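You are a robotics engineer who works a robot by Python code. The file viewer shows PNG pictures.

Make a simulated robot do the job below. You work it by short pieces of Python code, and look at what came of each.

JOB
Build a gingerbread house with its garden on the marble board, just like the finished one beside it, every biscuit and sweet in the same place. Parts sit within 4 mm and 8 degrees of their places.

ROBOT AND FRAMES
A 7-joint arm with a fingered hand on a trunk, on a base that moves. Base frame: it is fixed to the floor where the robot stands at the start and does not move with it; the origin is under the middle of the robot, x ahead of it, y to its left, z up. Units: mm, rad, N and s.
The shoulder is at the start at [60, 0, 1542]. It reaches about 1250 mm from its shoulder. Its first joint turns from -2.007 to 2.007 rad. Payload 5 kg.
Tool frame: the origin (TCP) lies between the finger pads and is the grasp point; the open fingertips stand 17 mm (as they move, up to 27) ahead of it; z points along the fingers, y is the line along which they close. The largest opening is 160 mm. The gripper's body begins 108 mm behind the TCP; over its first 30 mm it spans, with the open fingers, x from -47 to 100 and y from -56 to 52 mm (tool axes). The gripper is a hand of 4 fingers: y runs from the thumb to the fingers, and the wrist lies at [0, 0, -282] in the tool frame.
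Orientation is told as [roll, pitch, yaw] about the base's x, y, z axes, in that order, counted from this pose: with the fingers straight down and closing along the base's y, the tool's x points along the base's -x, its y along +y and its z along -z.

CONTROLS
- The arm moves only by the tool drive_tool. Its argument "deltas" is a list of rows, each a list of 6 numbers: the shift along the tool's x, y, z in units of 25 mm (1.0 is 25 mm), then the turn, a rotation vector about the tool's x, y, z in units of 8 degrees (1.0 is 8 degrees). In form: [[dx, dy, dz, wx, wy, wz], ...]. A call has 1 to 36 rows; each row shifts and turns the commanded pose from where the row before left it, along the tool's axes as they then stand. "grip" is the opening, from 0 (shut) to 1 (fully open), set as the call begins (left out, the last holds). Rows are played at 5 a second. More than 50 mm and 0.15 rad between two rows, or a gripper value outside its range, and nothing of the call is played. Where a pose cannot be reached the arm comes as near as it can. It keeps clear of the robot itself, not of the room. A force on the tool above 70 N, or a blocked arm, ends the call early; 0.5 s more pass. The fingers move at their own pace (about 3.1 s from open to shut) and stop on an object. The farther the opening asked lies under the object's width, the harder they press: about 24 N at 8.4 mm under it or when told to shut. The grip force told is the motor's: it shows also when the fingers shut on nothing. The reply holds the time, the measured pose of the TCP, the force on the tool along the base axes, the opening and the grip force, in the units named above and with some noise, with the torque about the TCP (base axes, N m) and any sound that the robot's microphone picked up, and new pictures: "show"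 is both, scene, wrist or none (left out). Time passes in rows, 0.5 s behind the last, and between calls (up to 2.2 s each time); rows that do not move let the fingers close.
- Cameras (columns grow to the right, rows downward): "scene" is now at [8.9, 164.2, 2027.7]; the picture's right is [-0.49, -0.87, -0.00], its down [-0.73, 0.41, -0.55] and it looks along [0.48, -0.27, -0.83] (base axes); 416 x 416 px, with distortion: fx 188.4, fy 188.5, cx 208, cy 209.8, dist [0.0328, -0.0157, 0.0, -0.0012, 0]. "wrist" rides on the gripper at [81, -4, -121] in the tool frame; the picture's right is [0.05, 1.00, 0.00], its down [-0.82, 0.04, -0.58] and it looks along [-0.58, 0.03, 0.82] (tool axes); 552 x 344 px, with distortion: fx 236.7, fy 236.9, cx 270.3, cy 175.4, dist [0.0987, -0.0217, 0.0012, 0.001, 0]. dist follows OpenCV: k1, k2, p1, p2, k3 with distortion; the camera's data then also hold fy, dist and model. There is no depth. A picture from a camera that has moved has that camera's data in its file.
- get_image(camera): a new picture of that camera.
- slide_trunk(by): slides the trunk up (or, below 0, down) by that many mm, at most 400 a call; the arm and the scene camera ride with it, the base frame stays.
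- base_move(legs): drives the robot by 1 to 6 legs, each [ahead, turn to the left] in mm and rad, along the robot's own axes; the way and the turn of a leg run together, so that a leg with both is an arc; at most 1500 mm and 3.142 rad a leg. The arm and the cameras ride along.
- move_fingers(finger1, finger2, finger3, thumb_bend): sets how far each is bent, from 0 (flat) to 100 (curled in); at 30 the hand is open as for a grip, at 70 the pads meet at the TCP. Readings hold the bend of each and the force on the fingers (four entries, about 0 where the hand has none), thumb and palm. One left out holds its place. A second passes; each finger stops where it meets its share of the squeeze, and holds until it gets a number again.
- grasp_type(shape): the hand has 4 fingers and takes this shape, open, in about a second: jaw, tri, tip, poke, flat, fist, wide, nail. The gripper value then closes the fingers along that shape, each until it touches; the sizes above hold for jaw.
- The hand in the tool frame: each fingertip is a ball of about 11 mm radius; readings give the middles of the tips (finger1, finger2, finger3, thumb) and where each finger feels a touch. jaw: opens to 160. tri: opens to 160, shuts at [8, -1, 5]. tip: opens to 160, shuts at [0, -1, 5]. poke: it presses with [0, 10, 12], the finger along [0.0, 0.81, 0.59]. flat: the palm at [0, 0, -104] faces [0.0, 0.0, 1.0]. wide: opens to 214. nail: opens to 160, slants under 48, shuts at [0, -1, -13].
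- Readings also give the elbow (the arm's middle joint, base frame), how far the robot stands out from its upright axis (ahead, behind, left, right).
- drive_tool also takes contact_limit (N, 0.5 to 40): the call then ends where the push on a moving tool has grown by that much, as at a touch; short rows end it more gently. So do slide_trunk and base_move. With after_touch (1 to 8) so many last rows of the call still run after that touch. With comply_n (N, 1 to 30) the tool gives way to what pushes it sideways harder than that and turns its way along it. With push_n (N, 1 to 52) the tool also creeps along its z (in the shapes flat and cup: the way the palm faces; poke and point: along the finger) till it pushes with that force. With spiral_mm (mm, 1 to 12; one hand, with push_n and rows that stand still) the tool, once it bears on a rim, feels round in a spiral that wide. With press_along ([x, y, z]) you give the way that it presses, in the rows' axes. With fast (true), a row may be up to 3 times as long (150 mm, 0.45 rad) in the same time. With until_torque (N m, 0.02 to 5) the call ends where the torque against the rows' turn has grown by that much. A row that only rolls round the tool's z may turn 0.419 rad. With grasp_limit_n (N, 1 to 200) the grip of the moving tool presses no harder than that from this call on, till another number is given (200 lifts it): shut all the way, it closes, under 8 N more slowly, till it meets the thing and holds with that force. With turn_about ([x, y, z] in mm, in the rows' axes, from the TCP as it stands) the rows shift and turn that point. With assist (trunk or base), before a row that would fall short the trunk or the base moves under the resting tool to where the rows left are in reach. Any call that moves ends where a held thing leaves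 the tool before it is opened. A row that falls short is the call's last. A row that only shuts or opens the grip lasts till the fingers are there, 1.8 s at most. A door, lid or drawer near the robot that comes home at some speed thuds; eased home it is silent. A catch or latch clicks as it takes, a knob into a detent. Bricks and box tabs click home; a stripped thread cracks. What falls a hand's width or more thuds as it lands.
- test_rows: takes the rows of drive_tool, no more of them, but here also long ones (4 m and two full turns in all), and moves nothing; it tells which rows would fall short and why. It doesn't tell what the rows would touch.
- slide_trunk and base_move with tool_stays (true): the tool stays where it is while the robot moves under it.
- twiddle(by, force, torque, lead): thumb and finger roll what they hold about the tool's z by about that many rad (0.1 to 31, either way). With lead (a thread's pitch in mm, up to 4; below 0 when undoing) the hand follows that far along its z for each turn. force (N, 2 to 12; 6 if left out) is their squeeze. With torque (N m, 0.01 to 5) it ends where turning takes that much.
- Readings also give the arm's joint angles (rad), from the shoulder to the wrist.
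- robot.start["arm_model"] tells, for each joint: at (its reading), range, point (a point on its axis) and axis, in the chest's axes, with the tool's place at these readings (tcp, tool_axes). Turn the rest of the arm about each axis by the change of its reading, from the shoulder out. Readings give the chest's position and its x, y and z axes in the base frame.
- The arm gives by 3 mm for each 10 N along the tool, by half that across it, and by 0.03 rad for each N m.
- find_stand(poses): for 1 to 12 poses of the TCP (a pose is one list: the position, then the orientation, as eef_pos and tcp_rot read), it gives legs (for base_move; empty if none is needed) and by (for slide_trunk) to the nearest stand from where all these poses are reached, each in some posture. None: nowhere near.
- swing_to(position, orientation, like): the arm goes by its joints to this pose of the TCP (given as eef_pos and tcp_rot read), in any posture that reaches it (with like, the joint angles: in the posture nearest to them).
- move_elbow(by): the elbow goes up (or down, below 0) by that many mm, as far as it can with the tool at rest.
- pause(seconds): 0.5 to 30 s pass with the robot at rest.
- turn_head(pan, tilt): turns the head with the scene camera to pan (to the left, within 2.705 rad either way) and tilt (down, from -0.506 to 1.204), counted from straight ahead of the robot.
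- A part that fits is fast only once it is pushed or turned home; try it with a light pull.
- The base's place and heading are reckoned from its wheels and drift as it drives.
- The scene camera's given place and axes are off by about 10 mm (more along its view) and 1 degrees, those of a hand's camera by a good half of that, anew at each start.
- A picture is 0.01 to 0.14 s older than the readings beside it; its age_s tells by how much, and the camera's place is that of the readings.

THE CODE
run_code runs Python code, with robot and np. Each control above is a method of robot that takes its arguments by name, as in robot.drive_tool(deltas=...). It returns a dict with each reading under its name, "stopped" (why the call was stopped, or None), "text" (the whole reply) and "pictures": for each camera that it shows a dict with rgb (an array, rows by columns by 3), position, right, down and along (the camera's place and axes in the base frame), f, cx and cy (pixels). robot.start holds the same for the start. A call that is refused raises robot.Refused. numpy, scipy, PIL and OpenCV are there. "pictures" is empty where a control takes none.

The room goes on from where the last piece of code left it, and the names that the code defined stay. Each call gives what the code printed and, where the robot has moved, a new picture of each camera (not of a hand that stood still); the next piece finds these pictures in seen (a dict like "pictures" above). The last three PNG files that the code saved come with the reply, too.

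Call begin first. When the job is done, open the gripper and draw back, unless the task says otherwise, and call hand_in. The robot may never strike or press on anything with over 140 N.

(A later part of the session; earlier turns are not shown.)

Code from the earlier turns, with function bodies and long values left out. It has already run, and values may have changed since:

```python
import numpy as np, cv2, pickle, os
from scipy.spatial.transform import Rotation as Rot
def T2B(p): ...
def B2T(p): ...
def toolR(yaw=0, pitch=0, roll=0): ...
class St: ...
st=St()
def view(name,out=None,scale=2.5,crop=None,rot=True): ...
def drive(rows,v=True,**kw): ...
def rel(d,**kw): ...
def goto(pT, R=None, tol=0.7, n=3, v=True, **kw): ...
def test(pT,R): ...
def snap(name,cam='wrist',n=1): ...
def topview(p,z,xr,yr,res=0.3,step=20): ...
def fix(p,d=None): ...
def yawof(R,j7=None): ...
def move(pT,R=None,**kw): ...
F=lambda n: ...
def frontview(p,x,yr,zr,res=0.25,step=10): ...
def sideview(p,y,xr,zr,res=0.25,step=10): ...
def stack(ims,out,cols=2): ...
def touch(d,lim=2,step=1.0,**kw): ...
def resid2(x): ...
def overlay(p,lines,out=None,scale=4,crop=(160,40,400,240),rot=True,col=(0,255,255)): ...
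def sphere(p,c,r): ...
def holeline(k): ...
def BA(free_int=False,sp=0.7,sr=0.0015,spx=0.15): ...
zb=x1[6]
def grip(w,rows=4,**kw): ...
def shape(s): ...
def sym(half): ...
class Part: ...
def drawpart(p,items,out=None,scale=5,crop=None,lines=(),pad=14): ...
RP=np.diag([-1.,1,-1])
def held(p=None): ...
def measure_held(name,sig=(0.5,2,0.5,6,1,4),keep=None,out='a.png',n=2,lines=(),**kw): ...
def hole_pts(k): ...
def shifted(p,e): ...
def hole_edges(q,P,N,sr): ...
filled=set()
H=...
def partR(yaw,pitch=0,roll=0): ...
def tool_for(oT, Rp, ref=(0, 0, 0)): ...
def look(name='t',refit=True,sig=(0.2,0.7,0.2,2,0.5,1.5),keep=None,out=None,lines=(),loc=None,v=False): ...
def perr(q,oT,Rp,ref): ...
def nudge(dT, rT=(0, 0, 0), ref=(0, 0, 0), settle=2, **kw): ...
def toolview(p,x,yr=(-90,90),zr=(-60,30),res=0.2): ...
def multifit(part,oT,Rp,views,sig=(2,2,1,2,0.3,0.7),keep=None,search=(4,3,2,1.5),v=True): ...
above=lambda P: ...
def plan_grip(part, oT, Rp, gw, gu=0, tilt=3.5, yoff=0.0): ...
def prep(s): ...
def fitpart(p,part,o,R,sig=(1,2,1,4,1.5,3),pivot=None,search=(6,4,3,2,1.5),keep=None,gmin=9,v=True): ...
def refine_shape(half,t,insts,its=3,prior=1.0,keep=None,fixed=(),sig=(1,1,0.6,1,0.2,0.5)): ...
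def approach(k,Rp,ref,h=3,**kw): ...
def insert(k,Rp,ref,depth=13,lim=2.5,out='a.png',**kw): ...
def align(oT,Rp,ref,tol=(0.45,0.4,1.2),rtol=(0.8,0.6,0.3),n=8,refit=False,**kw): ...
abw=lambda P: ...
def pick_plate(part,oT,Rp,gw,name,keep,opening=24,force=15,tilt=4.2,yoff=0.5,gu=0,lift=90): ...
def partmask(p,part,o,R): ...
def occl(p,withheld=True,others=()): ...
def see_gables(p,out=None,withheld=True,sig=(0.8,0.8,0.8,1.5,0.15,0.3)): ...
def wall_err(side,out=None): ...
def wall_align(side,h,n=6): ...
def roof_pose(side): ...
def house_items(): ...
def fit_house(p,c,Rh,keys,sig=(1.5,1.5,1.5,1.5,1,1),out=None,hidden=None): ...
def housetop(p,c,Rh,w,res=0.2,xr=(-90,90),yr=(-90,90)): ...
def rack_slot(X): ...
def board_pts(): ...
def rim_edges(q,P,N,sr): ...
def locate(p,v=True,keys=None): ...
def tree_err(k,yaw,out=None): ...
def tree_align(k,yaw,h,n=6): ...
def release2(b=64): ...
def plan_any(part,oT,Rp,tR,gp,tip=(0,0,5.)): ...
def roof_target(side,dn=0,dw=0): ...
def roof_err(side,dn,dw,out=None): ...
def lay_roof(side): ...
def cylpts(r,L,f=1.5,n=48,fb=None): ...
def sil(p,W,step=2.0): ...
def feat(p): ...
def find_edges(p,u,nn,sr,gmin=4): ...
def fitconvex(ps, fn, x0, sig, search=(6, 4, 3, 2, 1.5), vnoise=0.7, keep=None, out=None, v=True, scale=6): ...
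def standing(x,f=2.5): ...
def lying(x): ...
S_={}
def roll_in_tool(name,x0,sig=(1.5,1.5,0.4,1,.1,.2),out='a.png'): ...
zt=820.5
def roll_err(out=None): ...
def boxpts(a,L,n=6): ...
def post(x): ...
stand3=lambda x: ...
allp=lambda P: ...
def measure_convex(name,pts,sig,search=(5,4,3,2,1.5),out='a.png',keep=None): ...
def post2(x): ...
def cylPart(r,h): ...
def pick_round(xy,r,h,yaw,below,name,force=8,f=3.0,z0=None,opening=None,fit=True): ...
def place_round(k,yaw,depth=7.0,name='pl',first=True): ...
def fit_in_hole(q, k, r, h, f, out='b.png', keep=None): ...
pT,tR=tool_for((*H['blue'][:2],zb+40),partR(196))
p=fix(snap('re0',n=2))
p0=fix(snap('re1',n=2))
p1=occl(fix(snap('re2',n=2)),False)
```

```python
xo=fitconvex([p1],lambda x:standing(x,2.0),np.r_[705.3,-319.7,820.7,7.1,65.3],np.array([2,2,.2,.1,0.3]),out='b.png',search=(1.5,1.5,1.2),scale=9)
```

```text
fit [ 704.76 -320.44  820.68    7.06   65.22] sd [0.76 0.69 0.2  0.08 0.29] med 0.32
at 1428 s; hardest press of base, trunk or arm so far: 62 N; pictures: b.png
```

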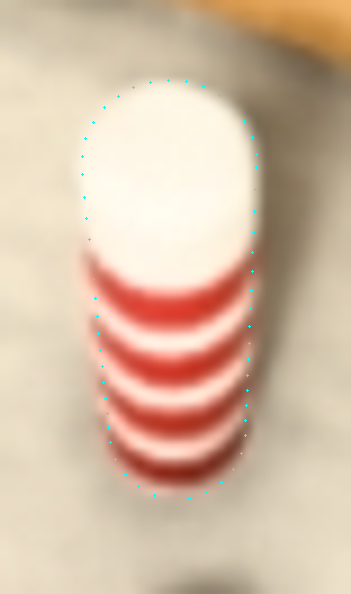

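```python
def pre_round(xy,r,h,yaw,below,name,f=2.0,z0=None,search=(2,1.5,1.2)):
    z0=zt+0.2 if z0 is None else z0
    part=cylPart(r,h); tR=toolR(yaw); Rp=tR@RP
    pT,tR=plan_any(part,(xy[0],xy[1],z0),Rp,tR,(0,0,h-below),tip=(0,0.5,5.1))
    r_=touch(pT+[0,0,2]-B2T(st.cp),lim=3,step=4,v=False)
    if r_['stopped']: print('STOP',r_['stopped']); return False
    goto(pT,tR,tol=0.5); drive([[0]*6]*2,v=False)
    for i in range(4):
        p=occl(fix(snap(name+'0',n=2)),False)
        x=fitconvex([p],lambda x:standing(x,f),np.array([xy[0],xy[1],z0,r,h]),np.array([2,2,.2,.1,.3]),out='b.png',search=search,scale=8)
        ho=(T2B(x[:3])-p['tcp'])@p['tR']; e=ho-st.ho; print('rel',ho,'plan',st.ho)
        if (abs(e[0])<0.5 and abs(e[1])<0.9) or i==3: break
        rel(B2T(p['tR']@(np.array([e[0],e[1],0])*0.7)),v=False,settle=3)
    st.ho=np.array([ho[0],st.ho[1],ho[2]]); st.cyl=cylpts(r,h,f)
    return True
pre_round((705.2,-320.2),7.1,65.3,20,10.0,'re')
```

```text
T [ 703.8 -320.8  880.7] rpy [-0.2  0.1 20. ] F [ 0.2 -0.1 -0.3] Tq [0.01 0.01 0.02] w 33.4 gf 0.1 ff [0.1, 0.0, 0.1, 0.0, 0.0, 0.1] 
fit [ 704.67 -319.95  820.68    7.08   65.23] sd [0.76 0.69 0.2  0.07 0.28] med 0.34
rel [-0.88  0.55 60.08] plan [ 0.   0.5 60.4]
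fit [ 704.67 -319.9   820.68    7.07   65.23] sd [0.76 0.69 0.2  0.07 0.28] med 0.36
rel [-0.88  0.6  60.08] plan [ 0.   0.5 60.4]
fit [ 705.68 -318.9   820.69    7.08   65.2 ] sd [0.78 0.69 0.2  0.08 0.29] med 0.43
rel [ 0.03  0.67 62.13] plan [ 0.   0.5 60.4]
at 1436 s; hardest press of base, trunk or arm so far: 62 N; pictures: scene, wrist, b.png
```

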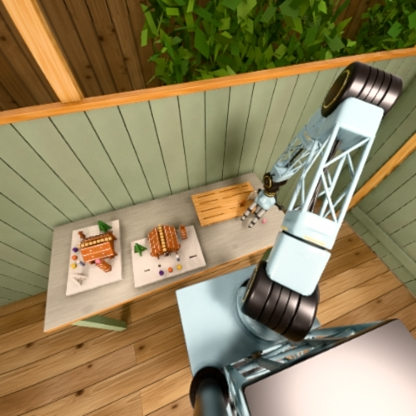

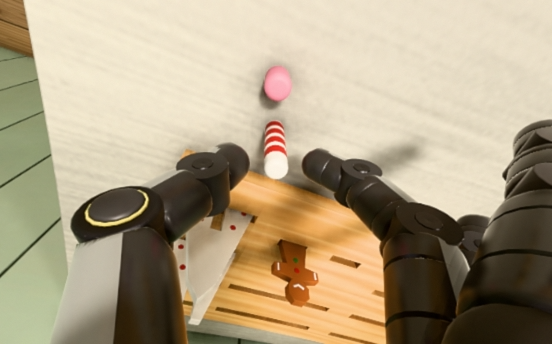

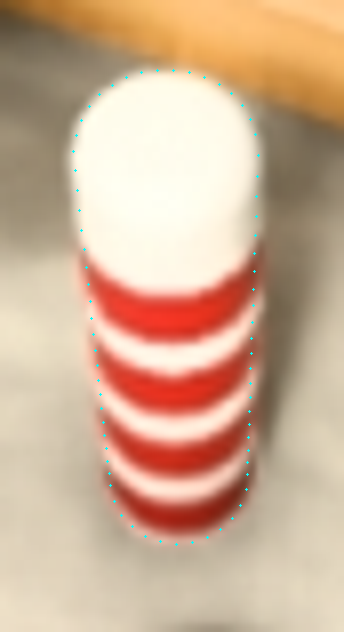

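```python
r=grip(4,grasp_limit_n=9)
rel((0,0,8),step=3,v=False); rel((0,0,40),step=10,settle=2)
st.ho=np.array([0.4,-1.2,61.3]); st.hR=Rot.from_rotvec([1.5,0,0],degrees=True).as_matrix()@RP
move((706,-310,1030),v=False); move((700,-150,1040),toolR(-10),settle=2)
measure_convex('re3',st.cyl,np.array([.7,1,.4,3,1,.01]),out='c.png',search=(2,1.5,1.2)); view('re3','a.png',scale=8,crop=(235,100,315,200))
for P in [(640,200,1060),(600,313,1040),(594,313.4,940),(594,313.4,890)]:
    r=test(P,toolR(-13)); print(P, r['text'][:200].split('\n')[0])
```

```text
T [ 705.9 -319.5  882.5] rpy [-0.2  0.1 20. ] F [ 0.1  0.1 -0. ] Tq [-0.   -0.02  0.  ] w 11.4 gf 9.1 ff [0.0, 7.1, 0.0, 0.1, 7.3, 0.0] ['touch: [-, [-1.1, 8.0, 6.3], -, [1.0, -6.8, 3.7]]']
T [ 707.4 -319.5  929.2] rpy [-0.3  0.1 19.9] F [0.2 0.4 0.2] Tq [ 0.03  0.01 -0.01] w 11.3 gf 9.0 ff [0.0, 7.2, 0.1, 0.1, 7.3, 0.0] ['touch: [-, [-1.4, 8.1, 5.9], -, [0.8, -6.8, 4.1]]']
T [ 697.9 -151.6 1040.2] rpy [-0.4  0.  -9.6] F [-0.2  0.5 -0.4] Tq [-0.02  0.02  0.03] w 11.3 gf 8.9 ff [0.1, 7.2, 0.0, 0.1, 7.2, 0.0] ['touch: [-, [-0.3, 8.1, 5.5], -, [0.5, -7.1, 4.2]]']
fit [-0.05  0.63  0.06 -0.18 -1.32 -0.  ] sd [0.33 0.3  0.37 0.47 0.36 0.01] med 0.27
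in hand: origin [-0.95 -0.39 61.36] rot [ 1.32 -1.32  0.02]
Traceback (most recent call last):
  File "code133", line 7, in <module>
    r=test(P,toolR(-13)); print(P, r['text'][:200].split('\n')[0])
                                   ~^^^^^^^^
TypeError: string indices must be integers, not 'str'
at 1444 s; hardest press of base, trunk or arm so far: 62 N; pictures: scene, wrist, c.png, a.png
```

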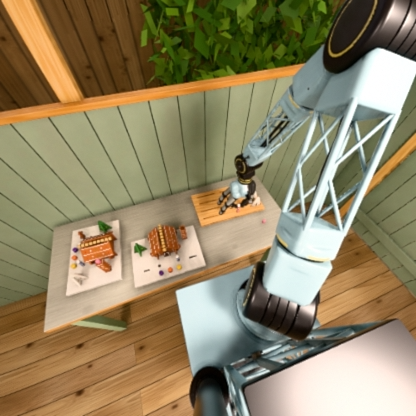

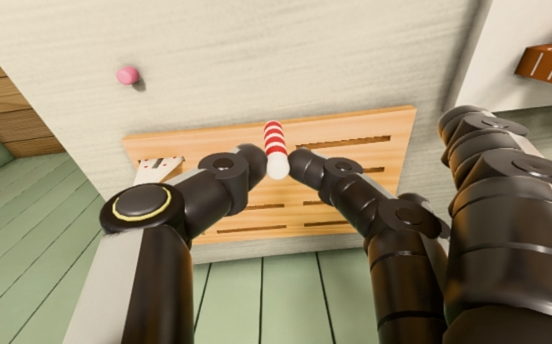

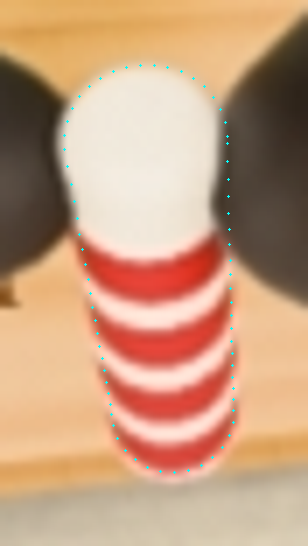

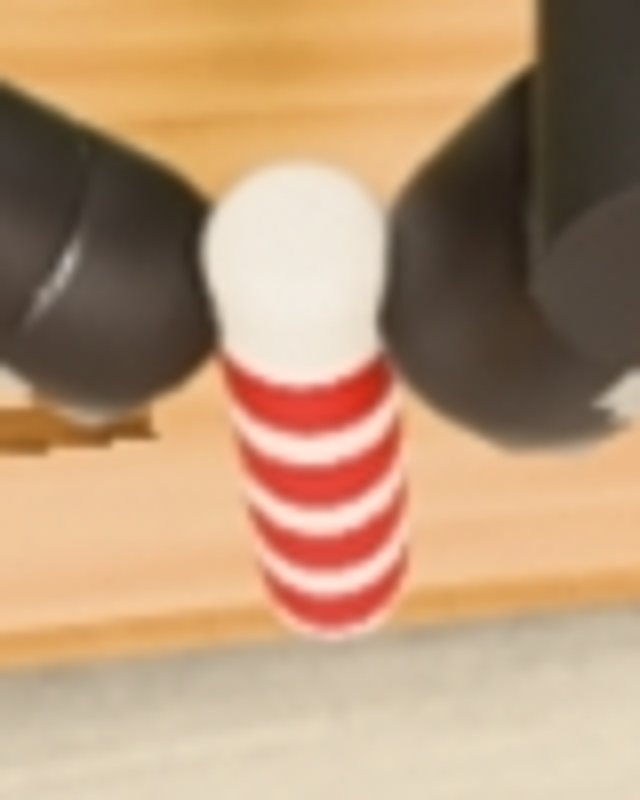

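```python
st.ho=np.array([0.55,-0.7,61.3]); st.hR=Rot.from_rotvec([1.95,0,0],degrees=True).as_matrix()@RP
move((680,100,1070),toolR(-10),v=False)
for P in [(640,250,1070),(600,313,1060),(594,313.4,940),(594,313.4,890)]:
    r=test(P,toolR(-13)); print(P, r[:300].split('\n')[0])
```

```text
(640, 250, 1070) every row is in reach
(600, 313, 1060) every row is in reach
(594, 313.4, 940) every row is in reach
(594, 313.4, 890) every row is in reach
at 1446 s; hardest press of base, trunk or arm so far: 62 N; pictures: scene, wrist
```

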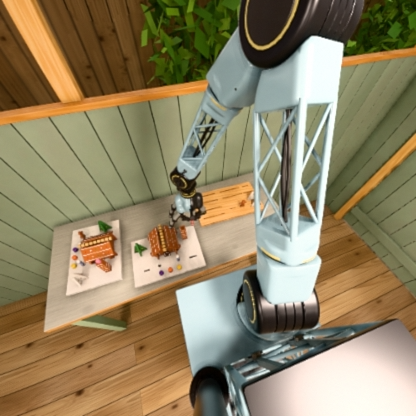

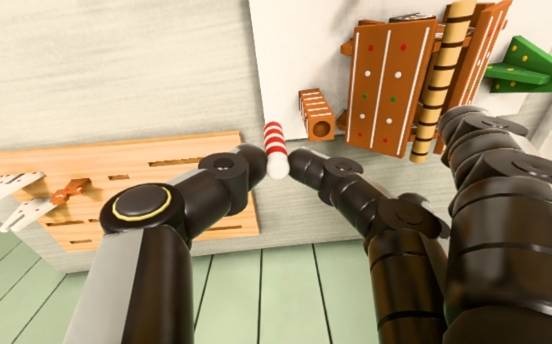

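```python
move((640,250,1070),toolR(-13),v=False); move((596,313,1050),v=False)
pT,tR=tool_for((*H['red'][:2],zb+40),partR(-13)); move(pT+[0,0,50],tR,v=False); move(pT,tR,settle=2)
q=look(refit=False,out='a.png',lines=[holeline(k) for k in H]); view('t','b.png',scale=2)
print(perr(q,(*H['red'][:2],zb),partR(-13),(0,0,0)), st.r['joint angles'], st.r['elbow'])
```

```text
T [591.5 313.8 940.1] rpy [  1.9  -0.1 -12.8] F [ 0.3  0.2 -0.7] Tq [0.   0.02 0.  ] w 11.4 gf 8.4 ff [0.0, 7.1, 0.0, 0.0, 7.1, 0.1] ['touch: [-, [-0.9, 7.9, 5.9], -, [1.0, -5.7, 3.9]]']
(array([  1.84,  -1.34, -38.11]), array([ 0.15,  0.12, -0.23])) [-0.628, 0.728, 0.117, 2.286, 2.609, -0.119, 3.03] [575.3, -0.6, 1673.9]
at 1451 s; hardest press of base, trunk or arm so far: 62 N; pictures: scene, wrist, a.png, b.png
```

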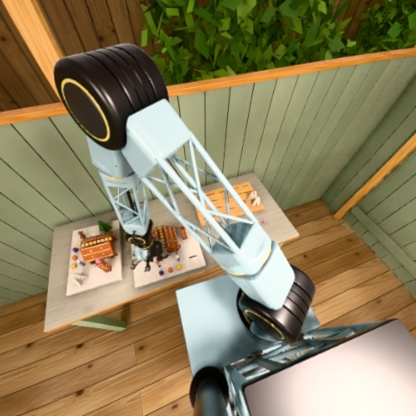

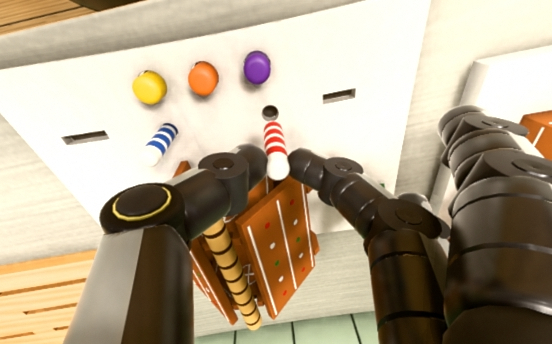

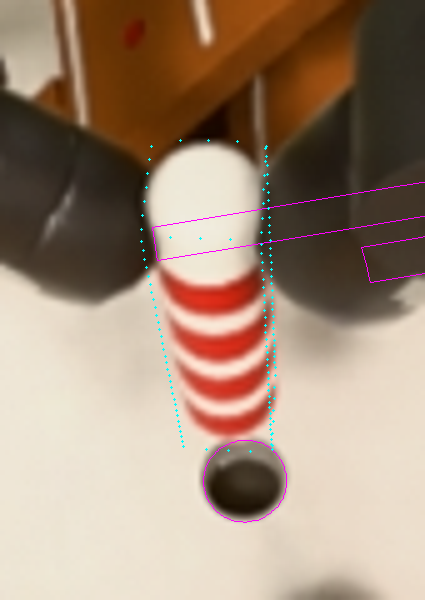

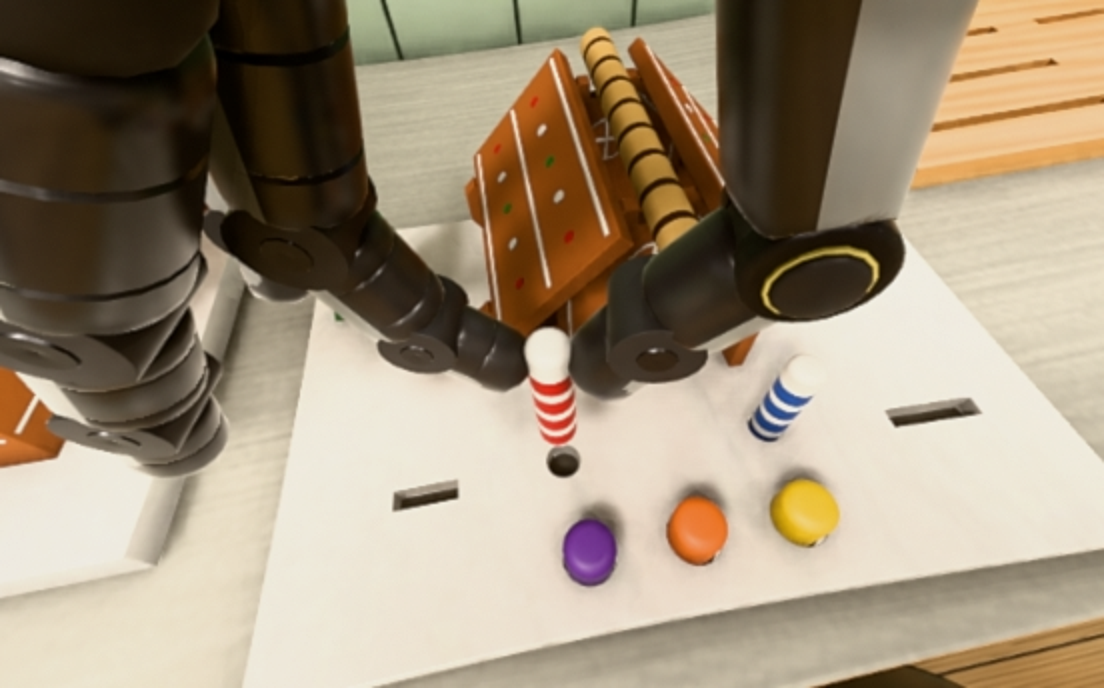

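```python
st.ho=np.array([0.55,-1.1,61.3]); st.hR=Rot.from_rotvec([2.3,0,0],degrees=True).as_matrix()@RP
r=place_round('red',-13,depth=13)
```

```text
err [  1.15  -1.63 -10.45] [ 0.18 -0.06 -0.2 ]
  err [ 0.52  0.91 -2.24] [ 0.06  0.03 -0.1 ]
  err [-0.36  1.08  0.03] [ 0.12  0.04 -0.2 ]
  err [-0.4   1.09 -0.04] [ 0.12  0.05 -0.18]
  err [-0.73 -0.11 -0.83] [ 0.12  0.06 -0.26]
  err [0.42 0.43 0.32] [ 0.09 -0.03 -0.21]
  err [0.24 0.42 0.23] [ 0.07 -0.01 -0.18]
  err [-0.23 -0.94 -0.43] [ 0.11 -0.   -0.14]
  err [ 0.22 -0.12 -0.18] [ 0.11  0.   -0.2 ]
aligned True
T [593.6 312.8 892.1] rpy [  2.2   0.  -12.9] F [ 0.3 -0.6  1.5] Tq [ 0.01  0.02 -0.01] w 11.4 gf 8.9 ff [0.1, 7.8, 0.2, 0.0, 7.7, 0.1] ['touch: [-, [-0.8, 7.6, 5.5], -, [1.5, -6.4, 3.6]]', "stopped in row 16: the force on the tool changed by as much as was asked; the commanded pose now lies on the row's line, as far along as the tool got"]
after (array([ 0.61, -0.52, 10.11]), array([ 0.05, -0.01, -0.15]))
at 1462 s; hardest press of base, trunk or arm so far: 62 N; pictures: scene, wrist, a.png, b.png
```

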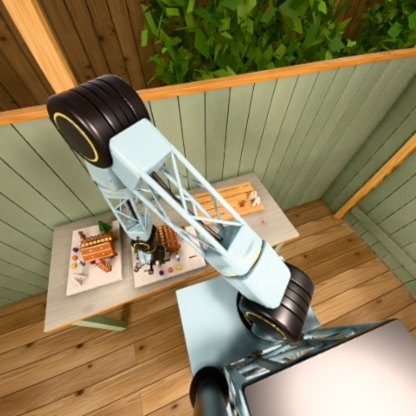

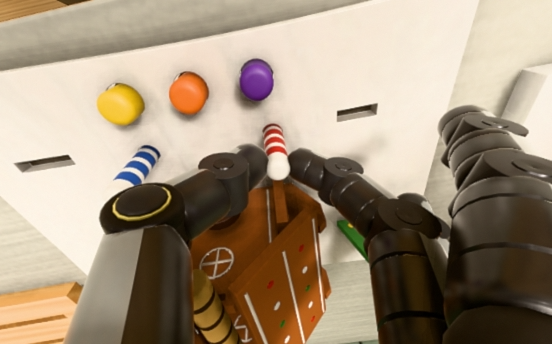

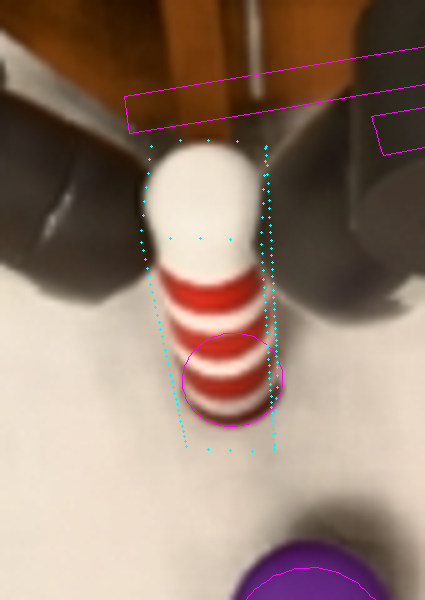

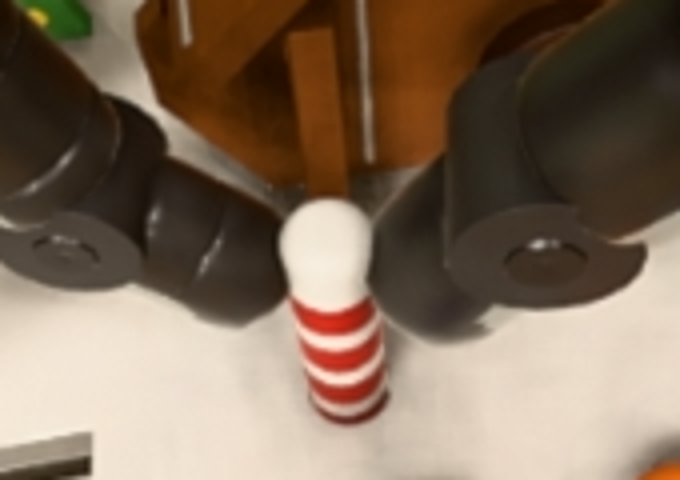

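```python
nudge((0.3,-0.3,0.4),v=False)
grip(26)
rel((0,0,12),step=3,v=False); rel((0,0,40),step=10,settle=2)
filled.add('red')
p=occl(fix(snap('re5',n=2)),False)
view('re5','a.png',scale=2)
move((594,313,1040),v=False); move((660,200,1060),toolR(10),v=False); move((740,-253,1000),toolR(0),v=False); goto((735,-253,945),toolR(0))
p=fix(snap('mn0',n=3)); view('mn0','b.png',scale=2); frontview(p,810.8,(-290,-215),(825,905),res=0.1,step=5).save('c.png')
```

```text
T [593.2 312.3 890.4] rpy [  2.2   0.  -12.9] F [ 0.3 -0.2  0.6] Tq [ 0.02 -0.   -0.02] w 25.4 gf 0.0 ff [0.1, 0.1, 0.0, 0.1, 0.0, 0.1] 
T [593.8 311.4 943.7] rpy [  2.2  -0.1 -12.7] F [-0.5 -0.1  0.1] Tq [ 0.01 -0.01  0.02] w 25.4 gf 0.1 ff [0.1, 0.0, 0.0, 0.0, 0.0, 0.1] 
T [ 735.3 -251.7  944.8] rpy [ 0.2 -0.1 -0. ] F [-0.3  0.3  0.2] Tq [-0.01  0.05 -0.02] w 25.4 gf 0.1 ff [0.0, 0.0, 0.0, 0.0, 0.1, 0.0]
at 1477 s; hardest press of base, trunk or arm so far: 62 N; pictures: scene, wrist, a.png, b.png, c.png
```

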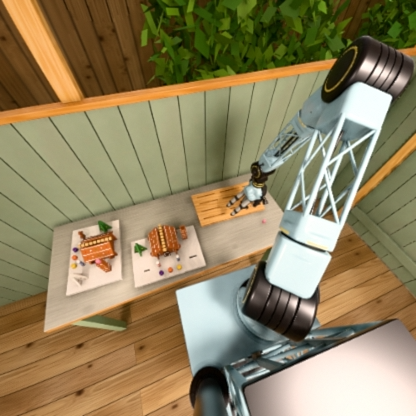

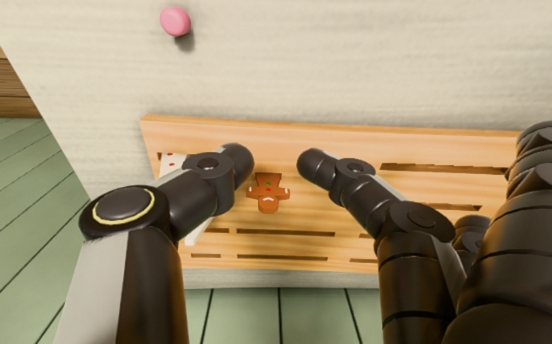

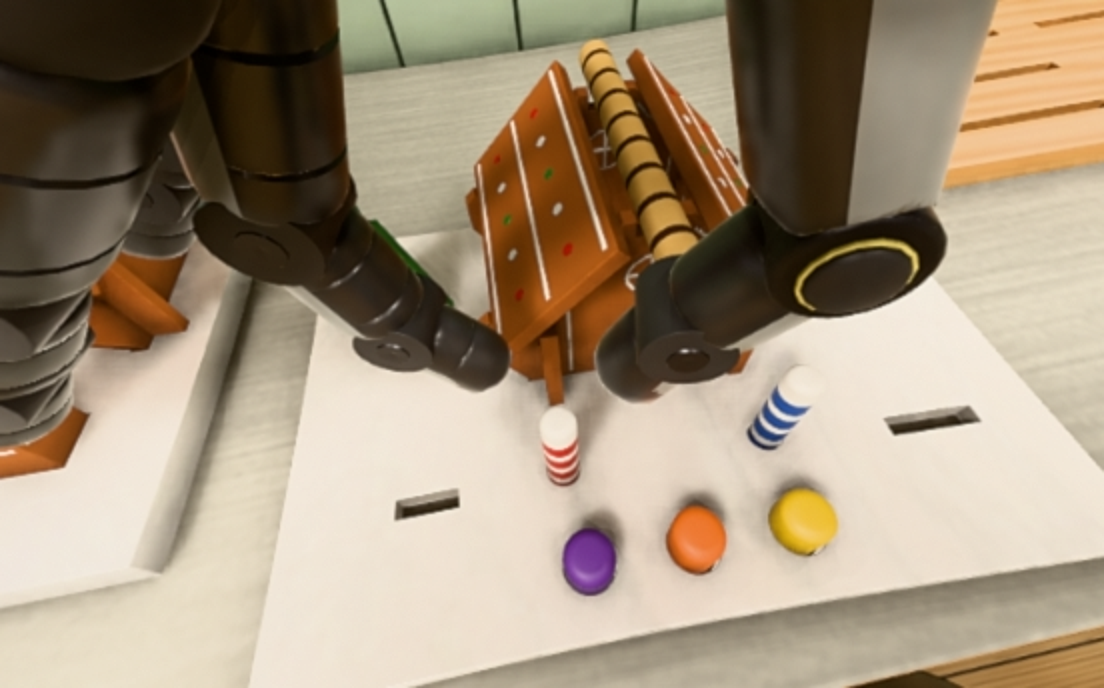

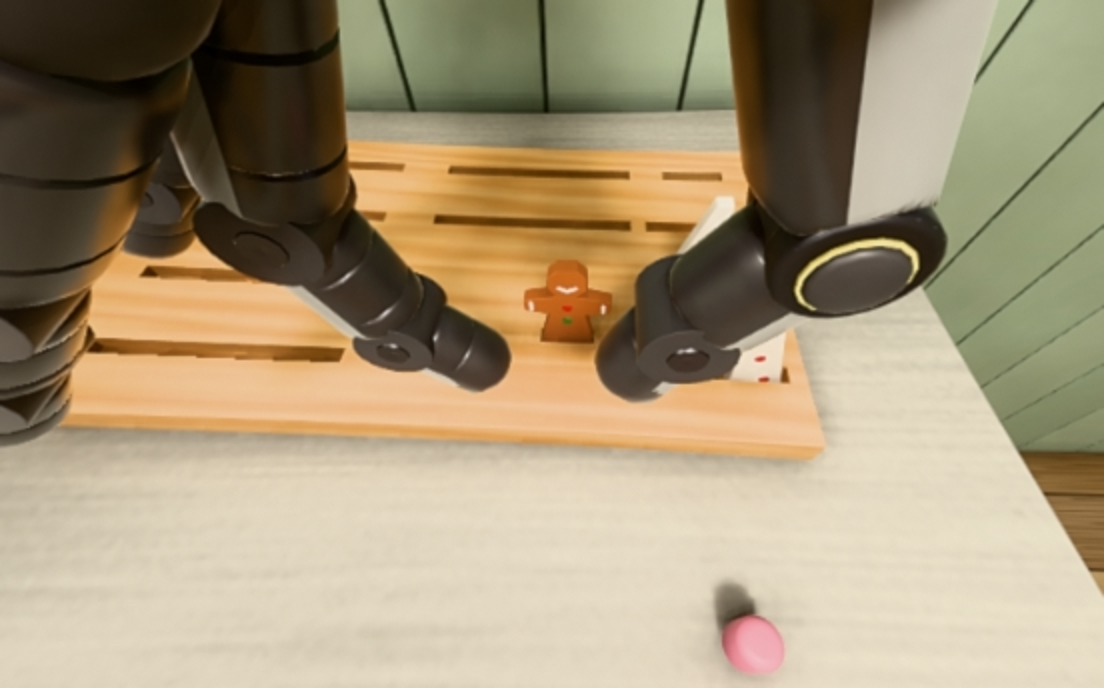

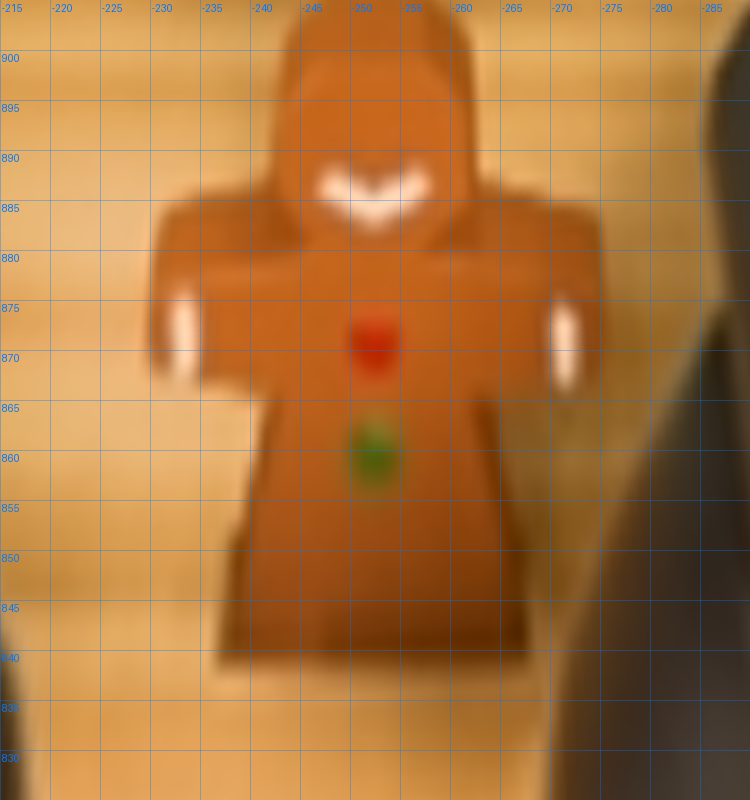

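```python
halfM=[(13.5,-9.5),(13.5,0),(9.5,24),(22,27),(22,35.5),(6,38.5),(9.8,43),(9.8,51),(4.5,56.5)]
man=Part(sym(halfM),7.0)
mo=np.array([814.3,-252.8,zb])
res=multifit(man,mo,partR(89.7),['mn0','re1','re2','re0','e0','e2','e3','e4','k3'],keep=above)
ims=[]
for n,x in zip(['mn0','re1','re2','re0'],res):
    p=F(n); R=Rot.from_rotvec(T2B(x[3:]),degrees=True).as_matrix()@partR(89.7)
    ims.append(drawpart(p,[(man,T2B(x[:3]),R)],scale=6))
stack(ims,'a.png')
```

```text
mn0 [ 814.34 -251.73  840.61    0.05    0.73    0.02]
re1 [ 814.04 -251.78  840.64    0.      1.02   -0.03]
re2 [ 812.23 -253.25  840.16    0.01    0.41    0.03]
re0 [ 813.44 -251.68  840.76   -0.05    0.58    0.2 ]
e0 [ 813.36 -252.58  840.4    -0.01   -0.28    0.01]
e2 [ 814.16 -254.4   840.64    0.03    1.22    0.02]
e3 [ 815.06 -253.72  840.39    0.02    0.24    0.31]
e4 [ 814.47 -251.3   840.72   -0.03   -0.67   -0.02]
k3 [ 813.79 -253.78  840.33    0.01    0.     -0.07]
at 1477 s; hardest press of base, trunk or arm so far: 62 N; pictures: a.png
```

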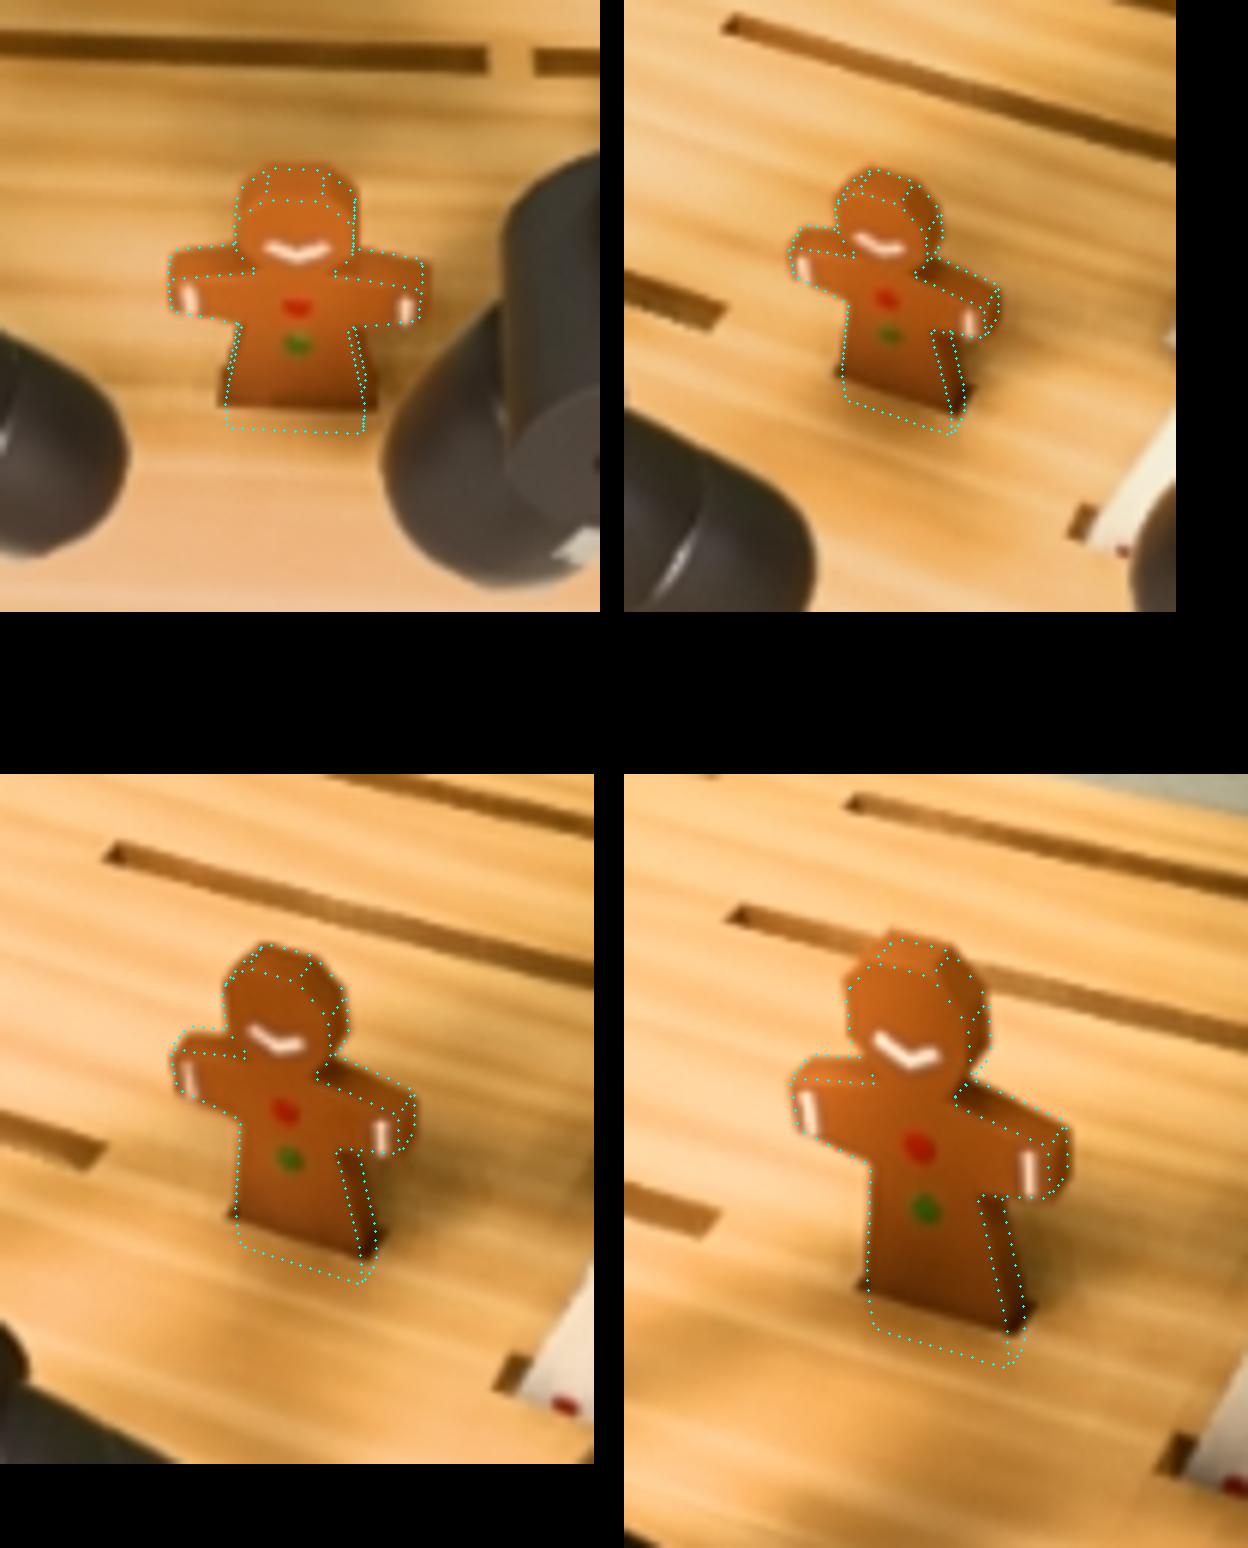

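```python
halfM=[(13.5,-9.5),(13.5,0),(9.5,24),(22,27),(22,35.5),(6,38.5),(10.2,43),(10.2,51.5),(4.7,57.2)]
man=Part(sym(halfM),7.0); mo=np.array([814.1,-252.6,zb])
move((740,-253,985),toolR(0),v=False); move((800,-253,985),toolR(89.7),v=False)
ok=pick_plate(man,mo,partR(89.7),48.5,'man',above,opening=22,force=12,tilt=5.0,lift=0); print(ok)
view('man1','b.png',scale=2)
```

```text
T [ 815.1 -250.8  973.8] rpy [ 5.  -0.4 89.9] F [-0.1  0.1  0. ] Tq [-0.01 -0.    0.01] w 23.0 gf 0.0 ff [0.1, 0.1, 0.0, 0.0, 0.0, 0.1] 
T [ 814.3 -252.9  893.5] rpy [ 5.2 -0.5 89.3] F [0.1 0.2 0.1] Tq [-0.   -0.02 -0.03] w 22.7 gf 0.0 ff [0.0, 0.0, 0.0, 0.0, 0.1, 0.0] 
fit [ 0.14 -1.04  0.1   0.04  0.   -0.19] sd [0.48 0.34 0.65 0.42 0.1  0.42] n 110 med 0.31 strip bias 0.07
before [ 0.02 -5.69 52.7 ] plan [ 0.   -3.73 53.32]
T [ 814.3 -253.   893.5] rpy [ 5.2 -0.5 89.4] F [0.7 0.2 0.1] Tq [ 0.01 -0.03  0.01] w 5.1 gf 11.9 ff [0.1, 11.0, 0.0, 0.1, 11.1, 0.0] ['touch: [-, [0.1, 4.4, 5.3], -, [0.6, -3.9, 5.3]]']
fit [ 0.28  0.54  0.19  2.45 -0.03  4.35] sd [0.32 0.19 0.36 0.69 0.3  0.63] n 104 med 0.43 strip bias 0.11
in hand: origin [-0.17 -1.14 52.67] rot [ 2.55  0.16 -4.34]
True
at 1495 s; hardest press of base, trunk or arm so far: 62 N; pictures: scene, wrist, a.png, b.png
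```

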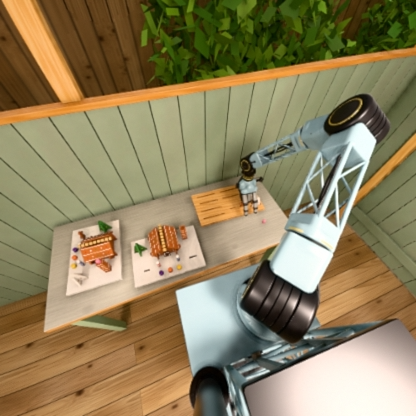

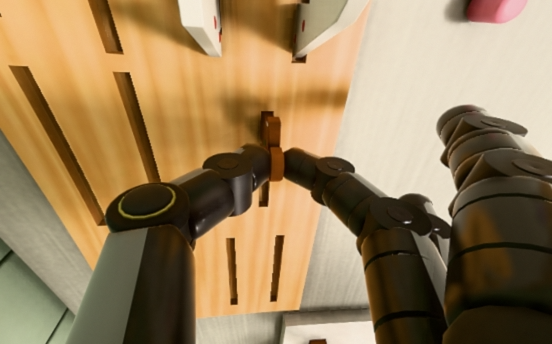

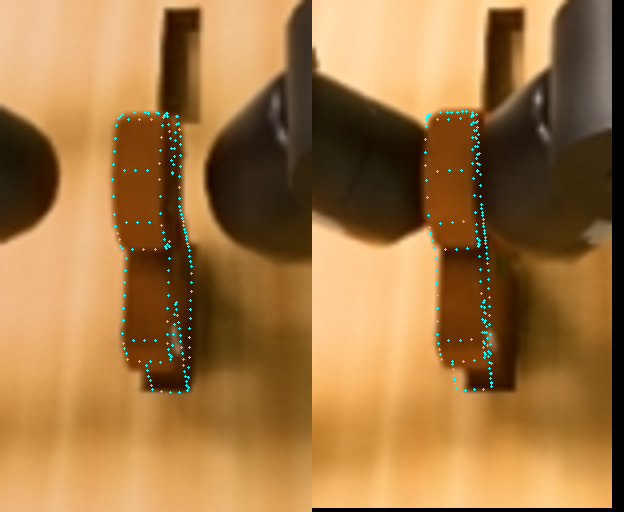

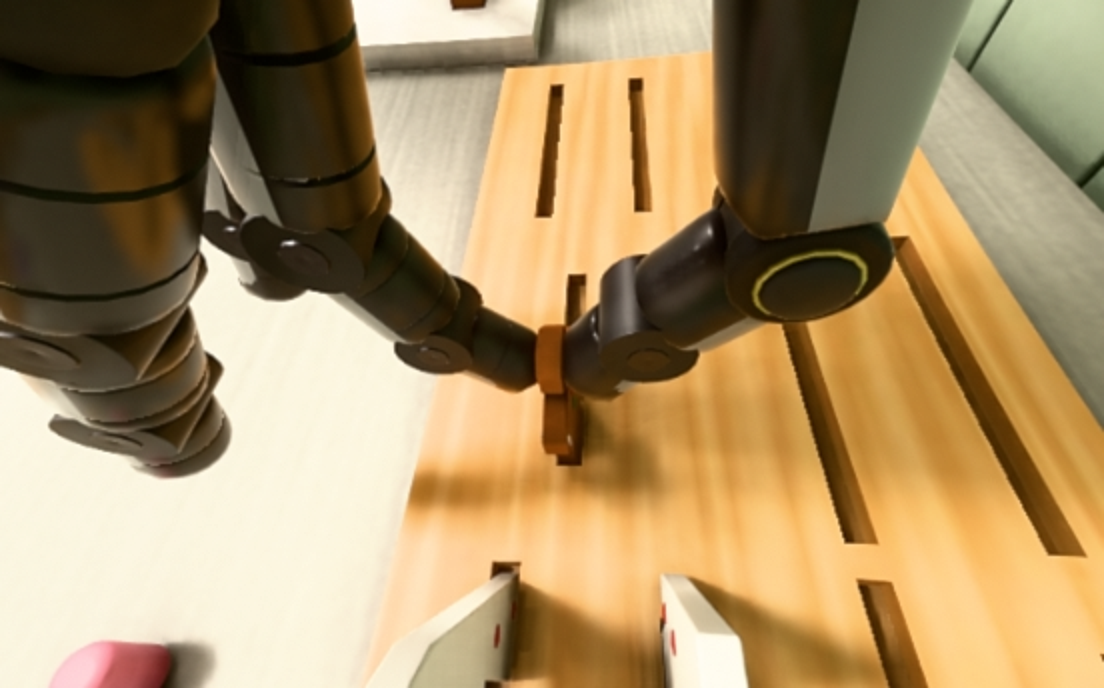

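```python
rel((0,0,6),step=2); rel((0,0,10),step=3); rel((0,0,100),step=15,v=False)
move((680,-120,1010),settle=3,v=False)
st.hR=Rot.from_rotvec([5.5,0,0],degrees=True).as_matrix()@RP; st.ho=np.array([0,-4.2,52.7])
p=measure_held('man2',sig=(0.4,1.5,0.4,3,0.5,3),out=None,search=(4,3,2,1.5)); drawpart(p,[(man,)+held(p)],out='a.png',scale=10); view('man2','b.png',scale=10,crop=(245,105,305,190))
```

```text
T [ 813.9 -253.1  900.6] rpy [ 5.1 -0.4 89.4] F [-0.3  0.4 -0.6] Tq [ 0.    0.02 -0.01] w 5.1 gf 12.3 ff [0.0, 10.9, 0.1, 0.1, 11.0, 0.1] ['touch: [-, [0.1, 3.5, 5.4], -, [0.4, -3.6, 5.4]]']
T [ 814.5 -253.5  908.8] rpy [ 5.1 -0.4 89.4] F [1.1 0.1 0.3] Tq [-0.03  0.03  0.02] w 5.1 gf 12.4 ff [0.0, 11.1, 0.1, 0.1, 11.1, 0.0] ['touch: [-, [-1.4, 3.8, 4.6], -, [-0.4, -3.4, 5.3]]']
fit [-0.01  0.07  0.09 -1.09  0.21 -0.3 ] sd [0.3  0.21 0.36 0.31 0.45 0.63] n 119 med 0.39 strip bias 0.27
in hand: origin [ 0.18 -5.03 52.53] rot [6.59 0.19 0.31]
at 1501 s; hardest press of base, trunk or arm so far: 62 N; pictures: scene, wrist, a.png, b.png
```

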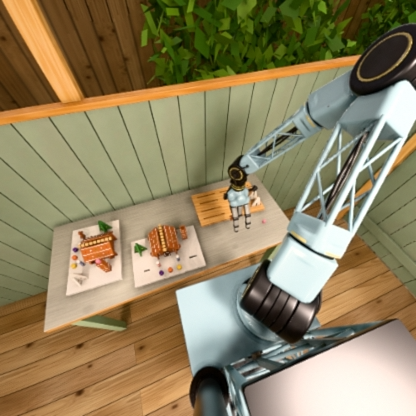

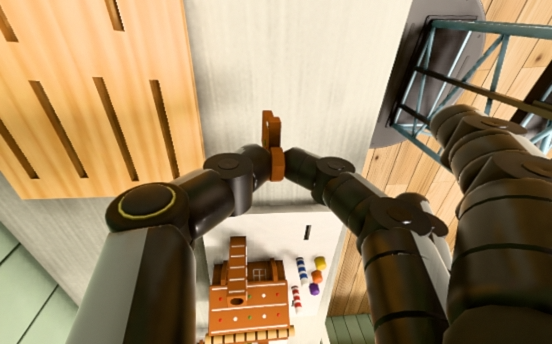

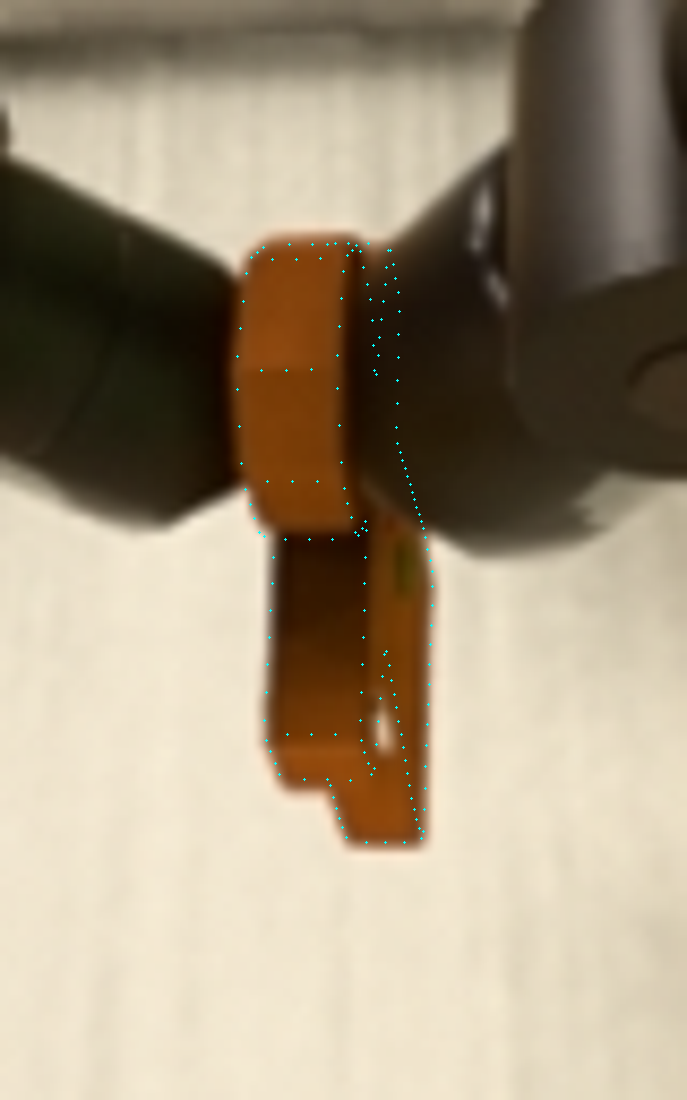

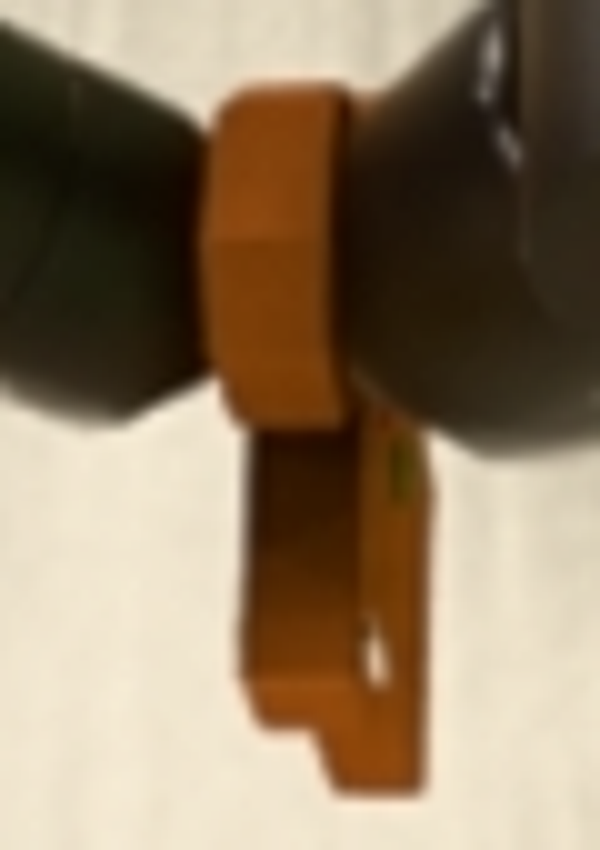

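```python
move((680,-100,1065),v=False); move((640,250,1065),v=False); move((592,378,1050),v=False)
Rm=partR(90); refM=(0,0,-9.5)
pT,tR=tool_for((*H['man'][:2],zb+50),Rm,refM); move(pT,tR,settle=2)
p=measure_held('man3',sig=(0.3,1,0.3,1.5,0.3,1),out=None,search=(3,2,1.5)); drawpart(p,[(man,)+held(p)],out='b.png',scale=8,lines=[holeline('man')])
ok=approach('man',Rm,refM,refit=False); print(ok)
q=look(refit=False,out='a.png',lines=[holeline('man')])
```

```text
T [589.8 376.4 955.3] rpy [ 6.6 -0.4 90.5] F [-0.1 -0.1 -0.9] Tq [-0.01 -0.    0.01] w 5.1 gf 11.9 ff [0.1, 9.9, 0.0, 0.1, 9.9, 0.1] ['touch: [-, [0.1, 4.4, 5.6], -, [-0.4, -3.8, 4.1]]']
fit [-0.02 -0.17  0.04 -0.06  0.08 -0.07] sd [0.24 0.16 0.28 0.25 0.27 0.53] n 125 med 0.28 strip bias 0.06
in hand: origin [ 0.27 -5.25 52.47] rot [6.65 0.27 0.39]
  err [ 0.79  1.68 -2.12] [-0.16  0.08  0.02]
  err [-0.85 -0.9  -2.93] [-0.2   0.11 -0.01]
  err [-0.12  0.67 -0.62] [-0.26  0.14 -0.  ]
  err [-0.56 -0.14  0.07] [-0.14  0.11 -0.04]
  err [-0.63 -0.22  0.16] [-0.14  0.11 -0.03]
  err [-0.63 -0.21  0.16] [-0.14  0.11 -0.03]
  err [ 0.1  -0.8  -0.59] [-0.19  0.09 -0.04]
  err [ 0.16 -0.83 -0.58] [-0.18  0.09 -0.03]
  err [ 0.6  -0.18  0.68] [-0.18  0.18 -0.11]
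False
at 1515 s; hardest press of base, trunk or arm so far: 62 N; pictures: scene, wrist, b.png, a.png
```

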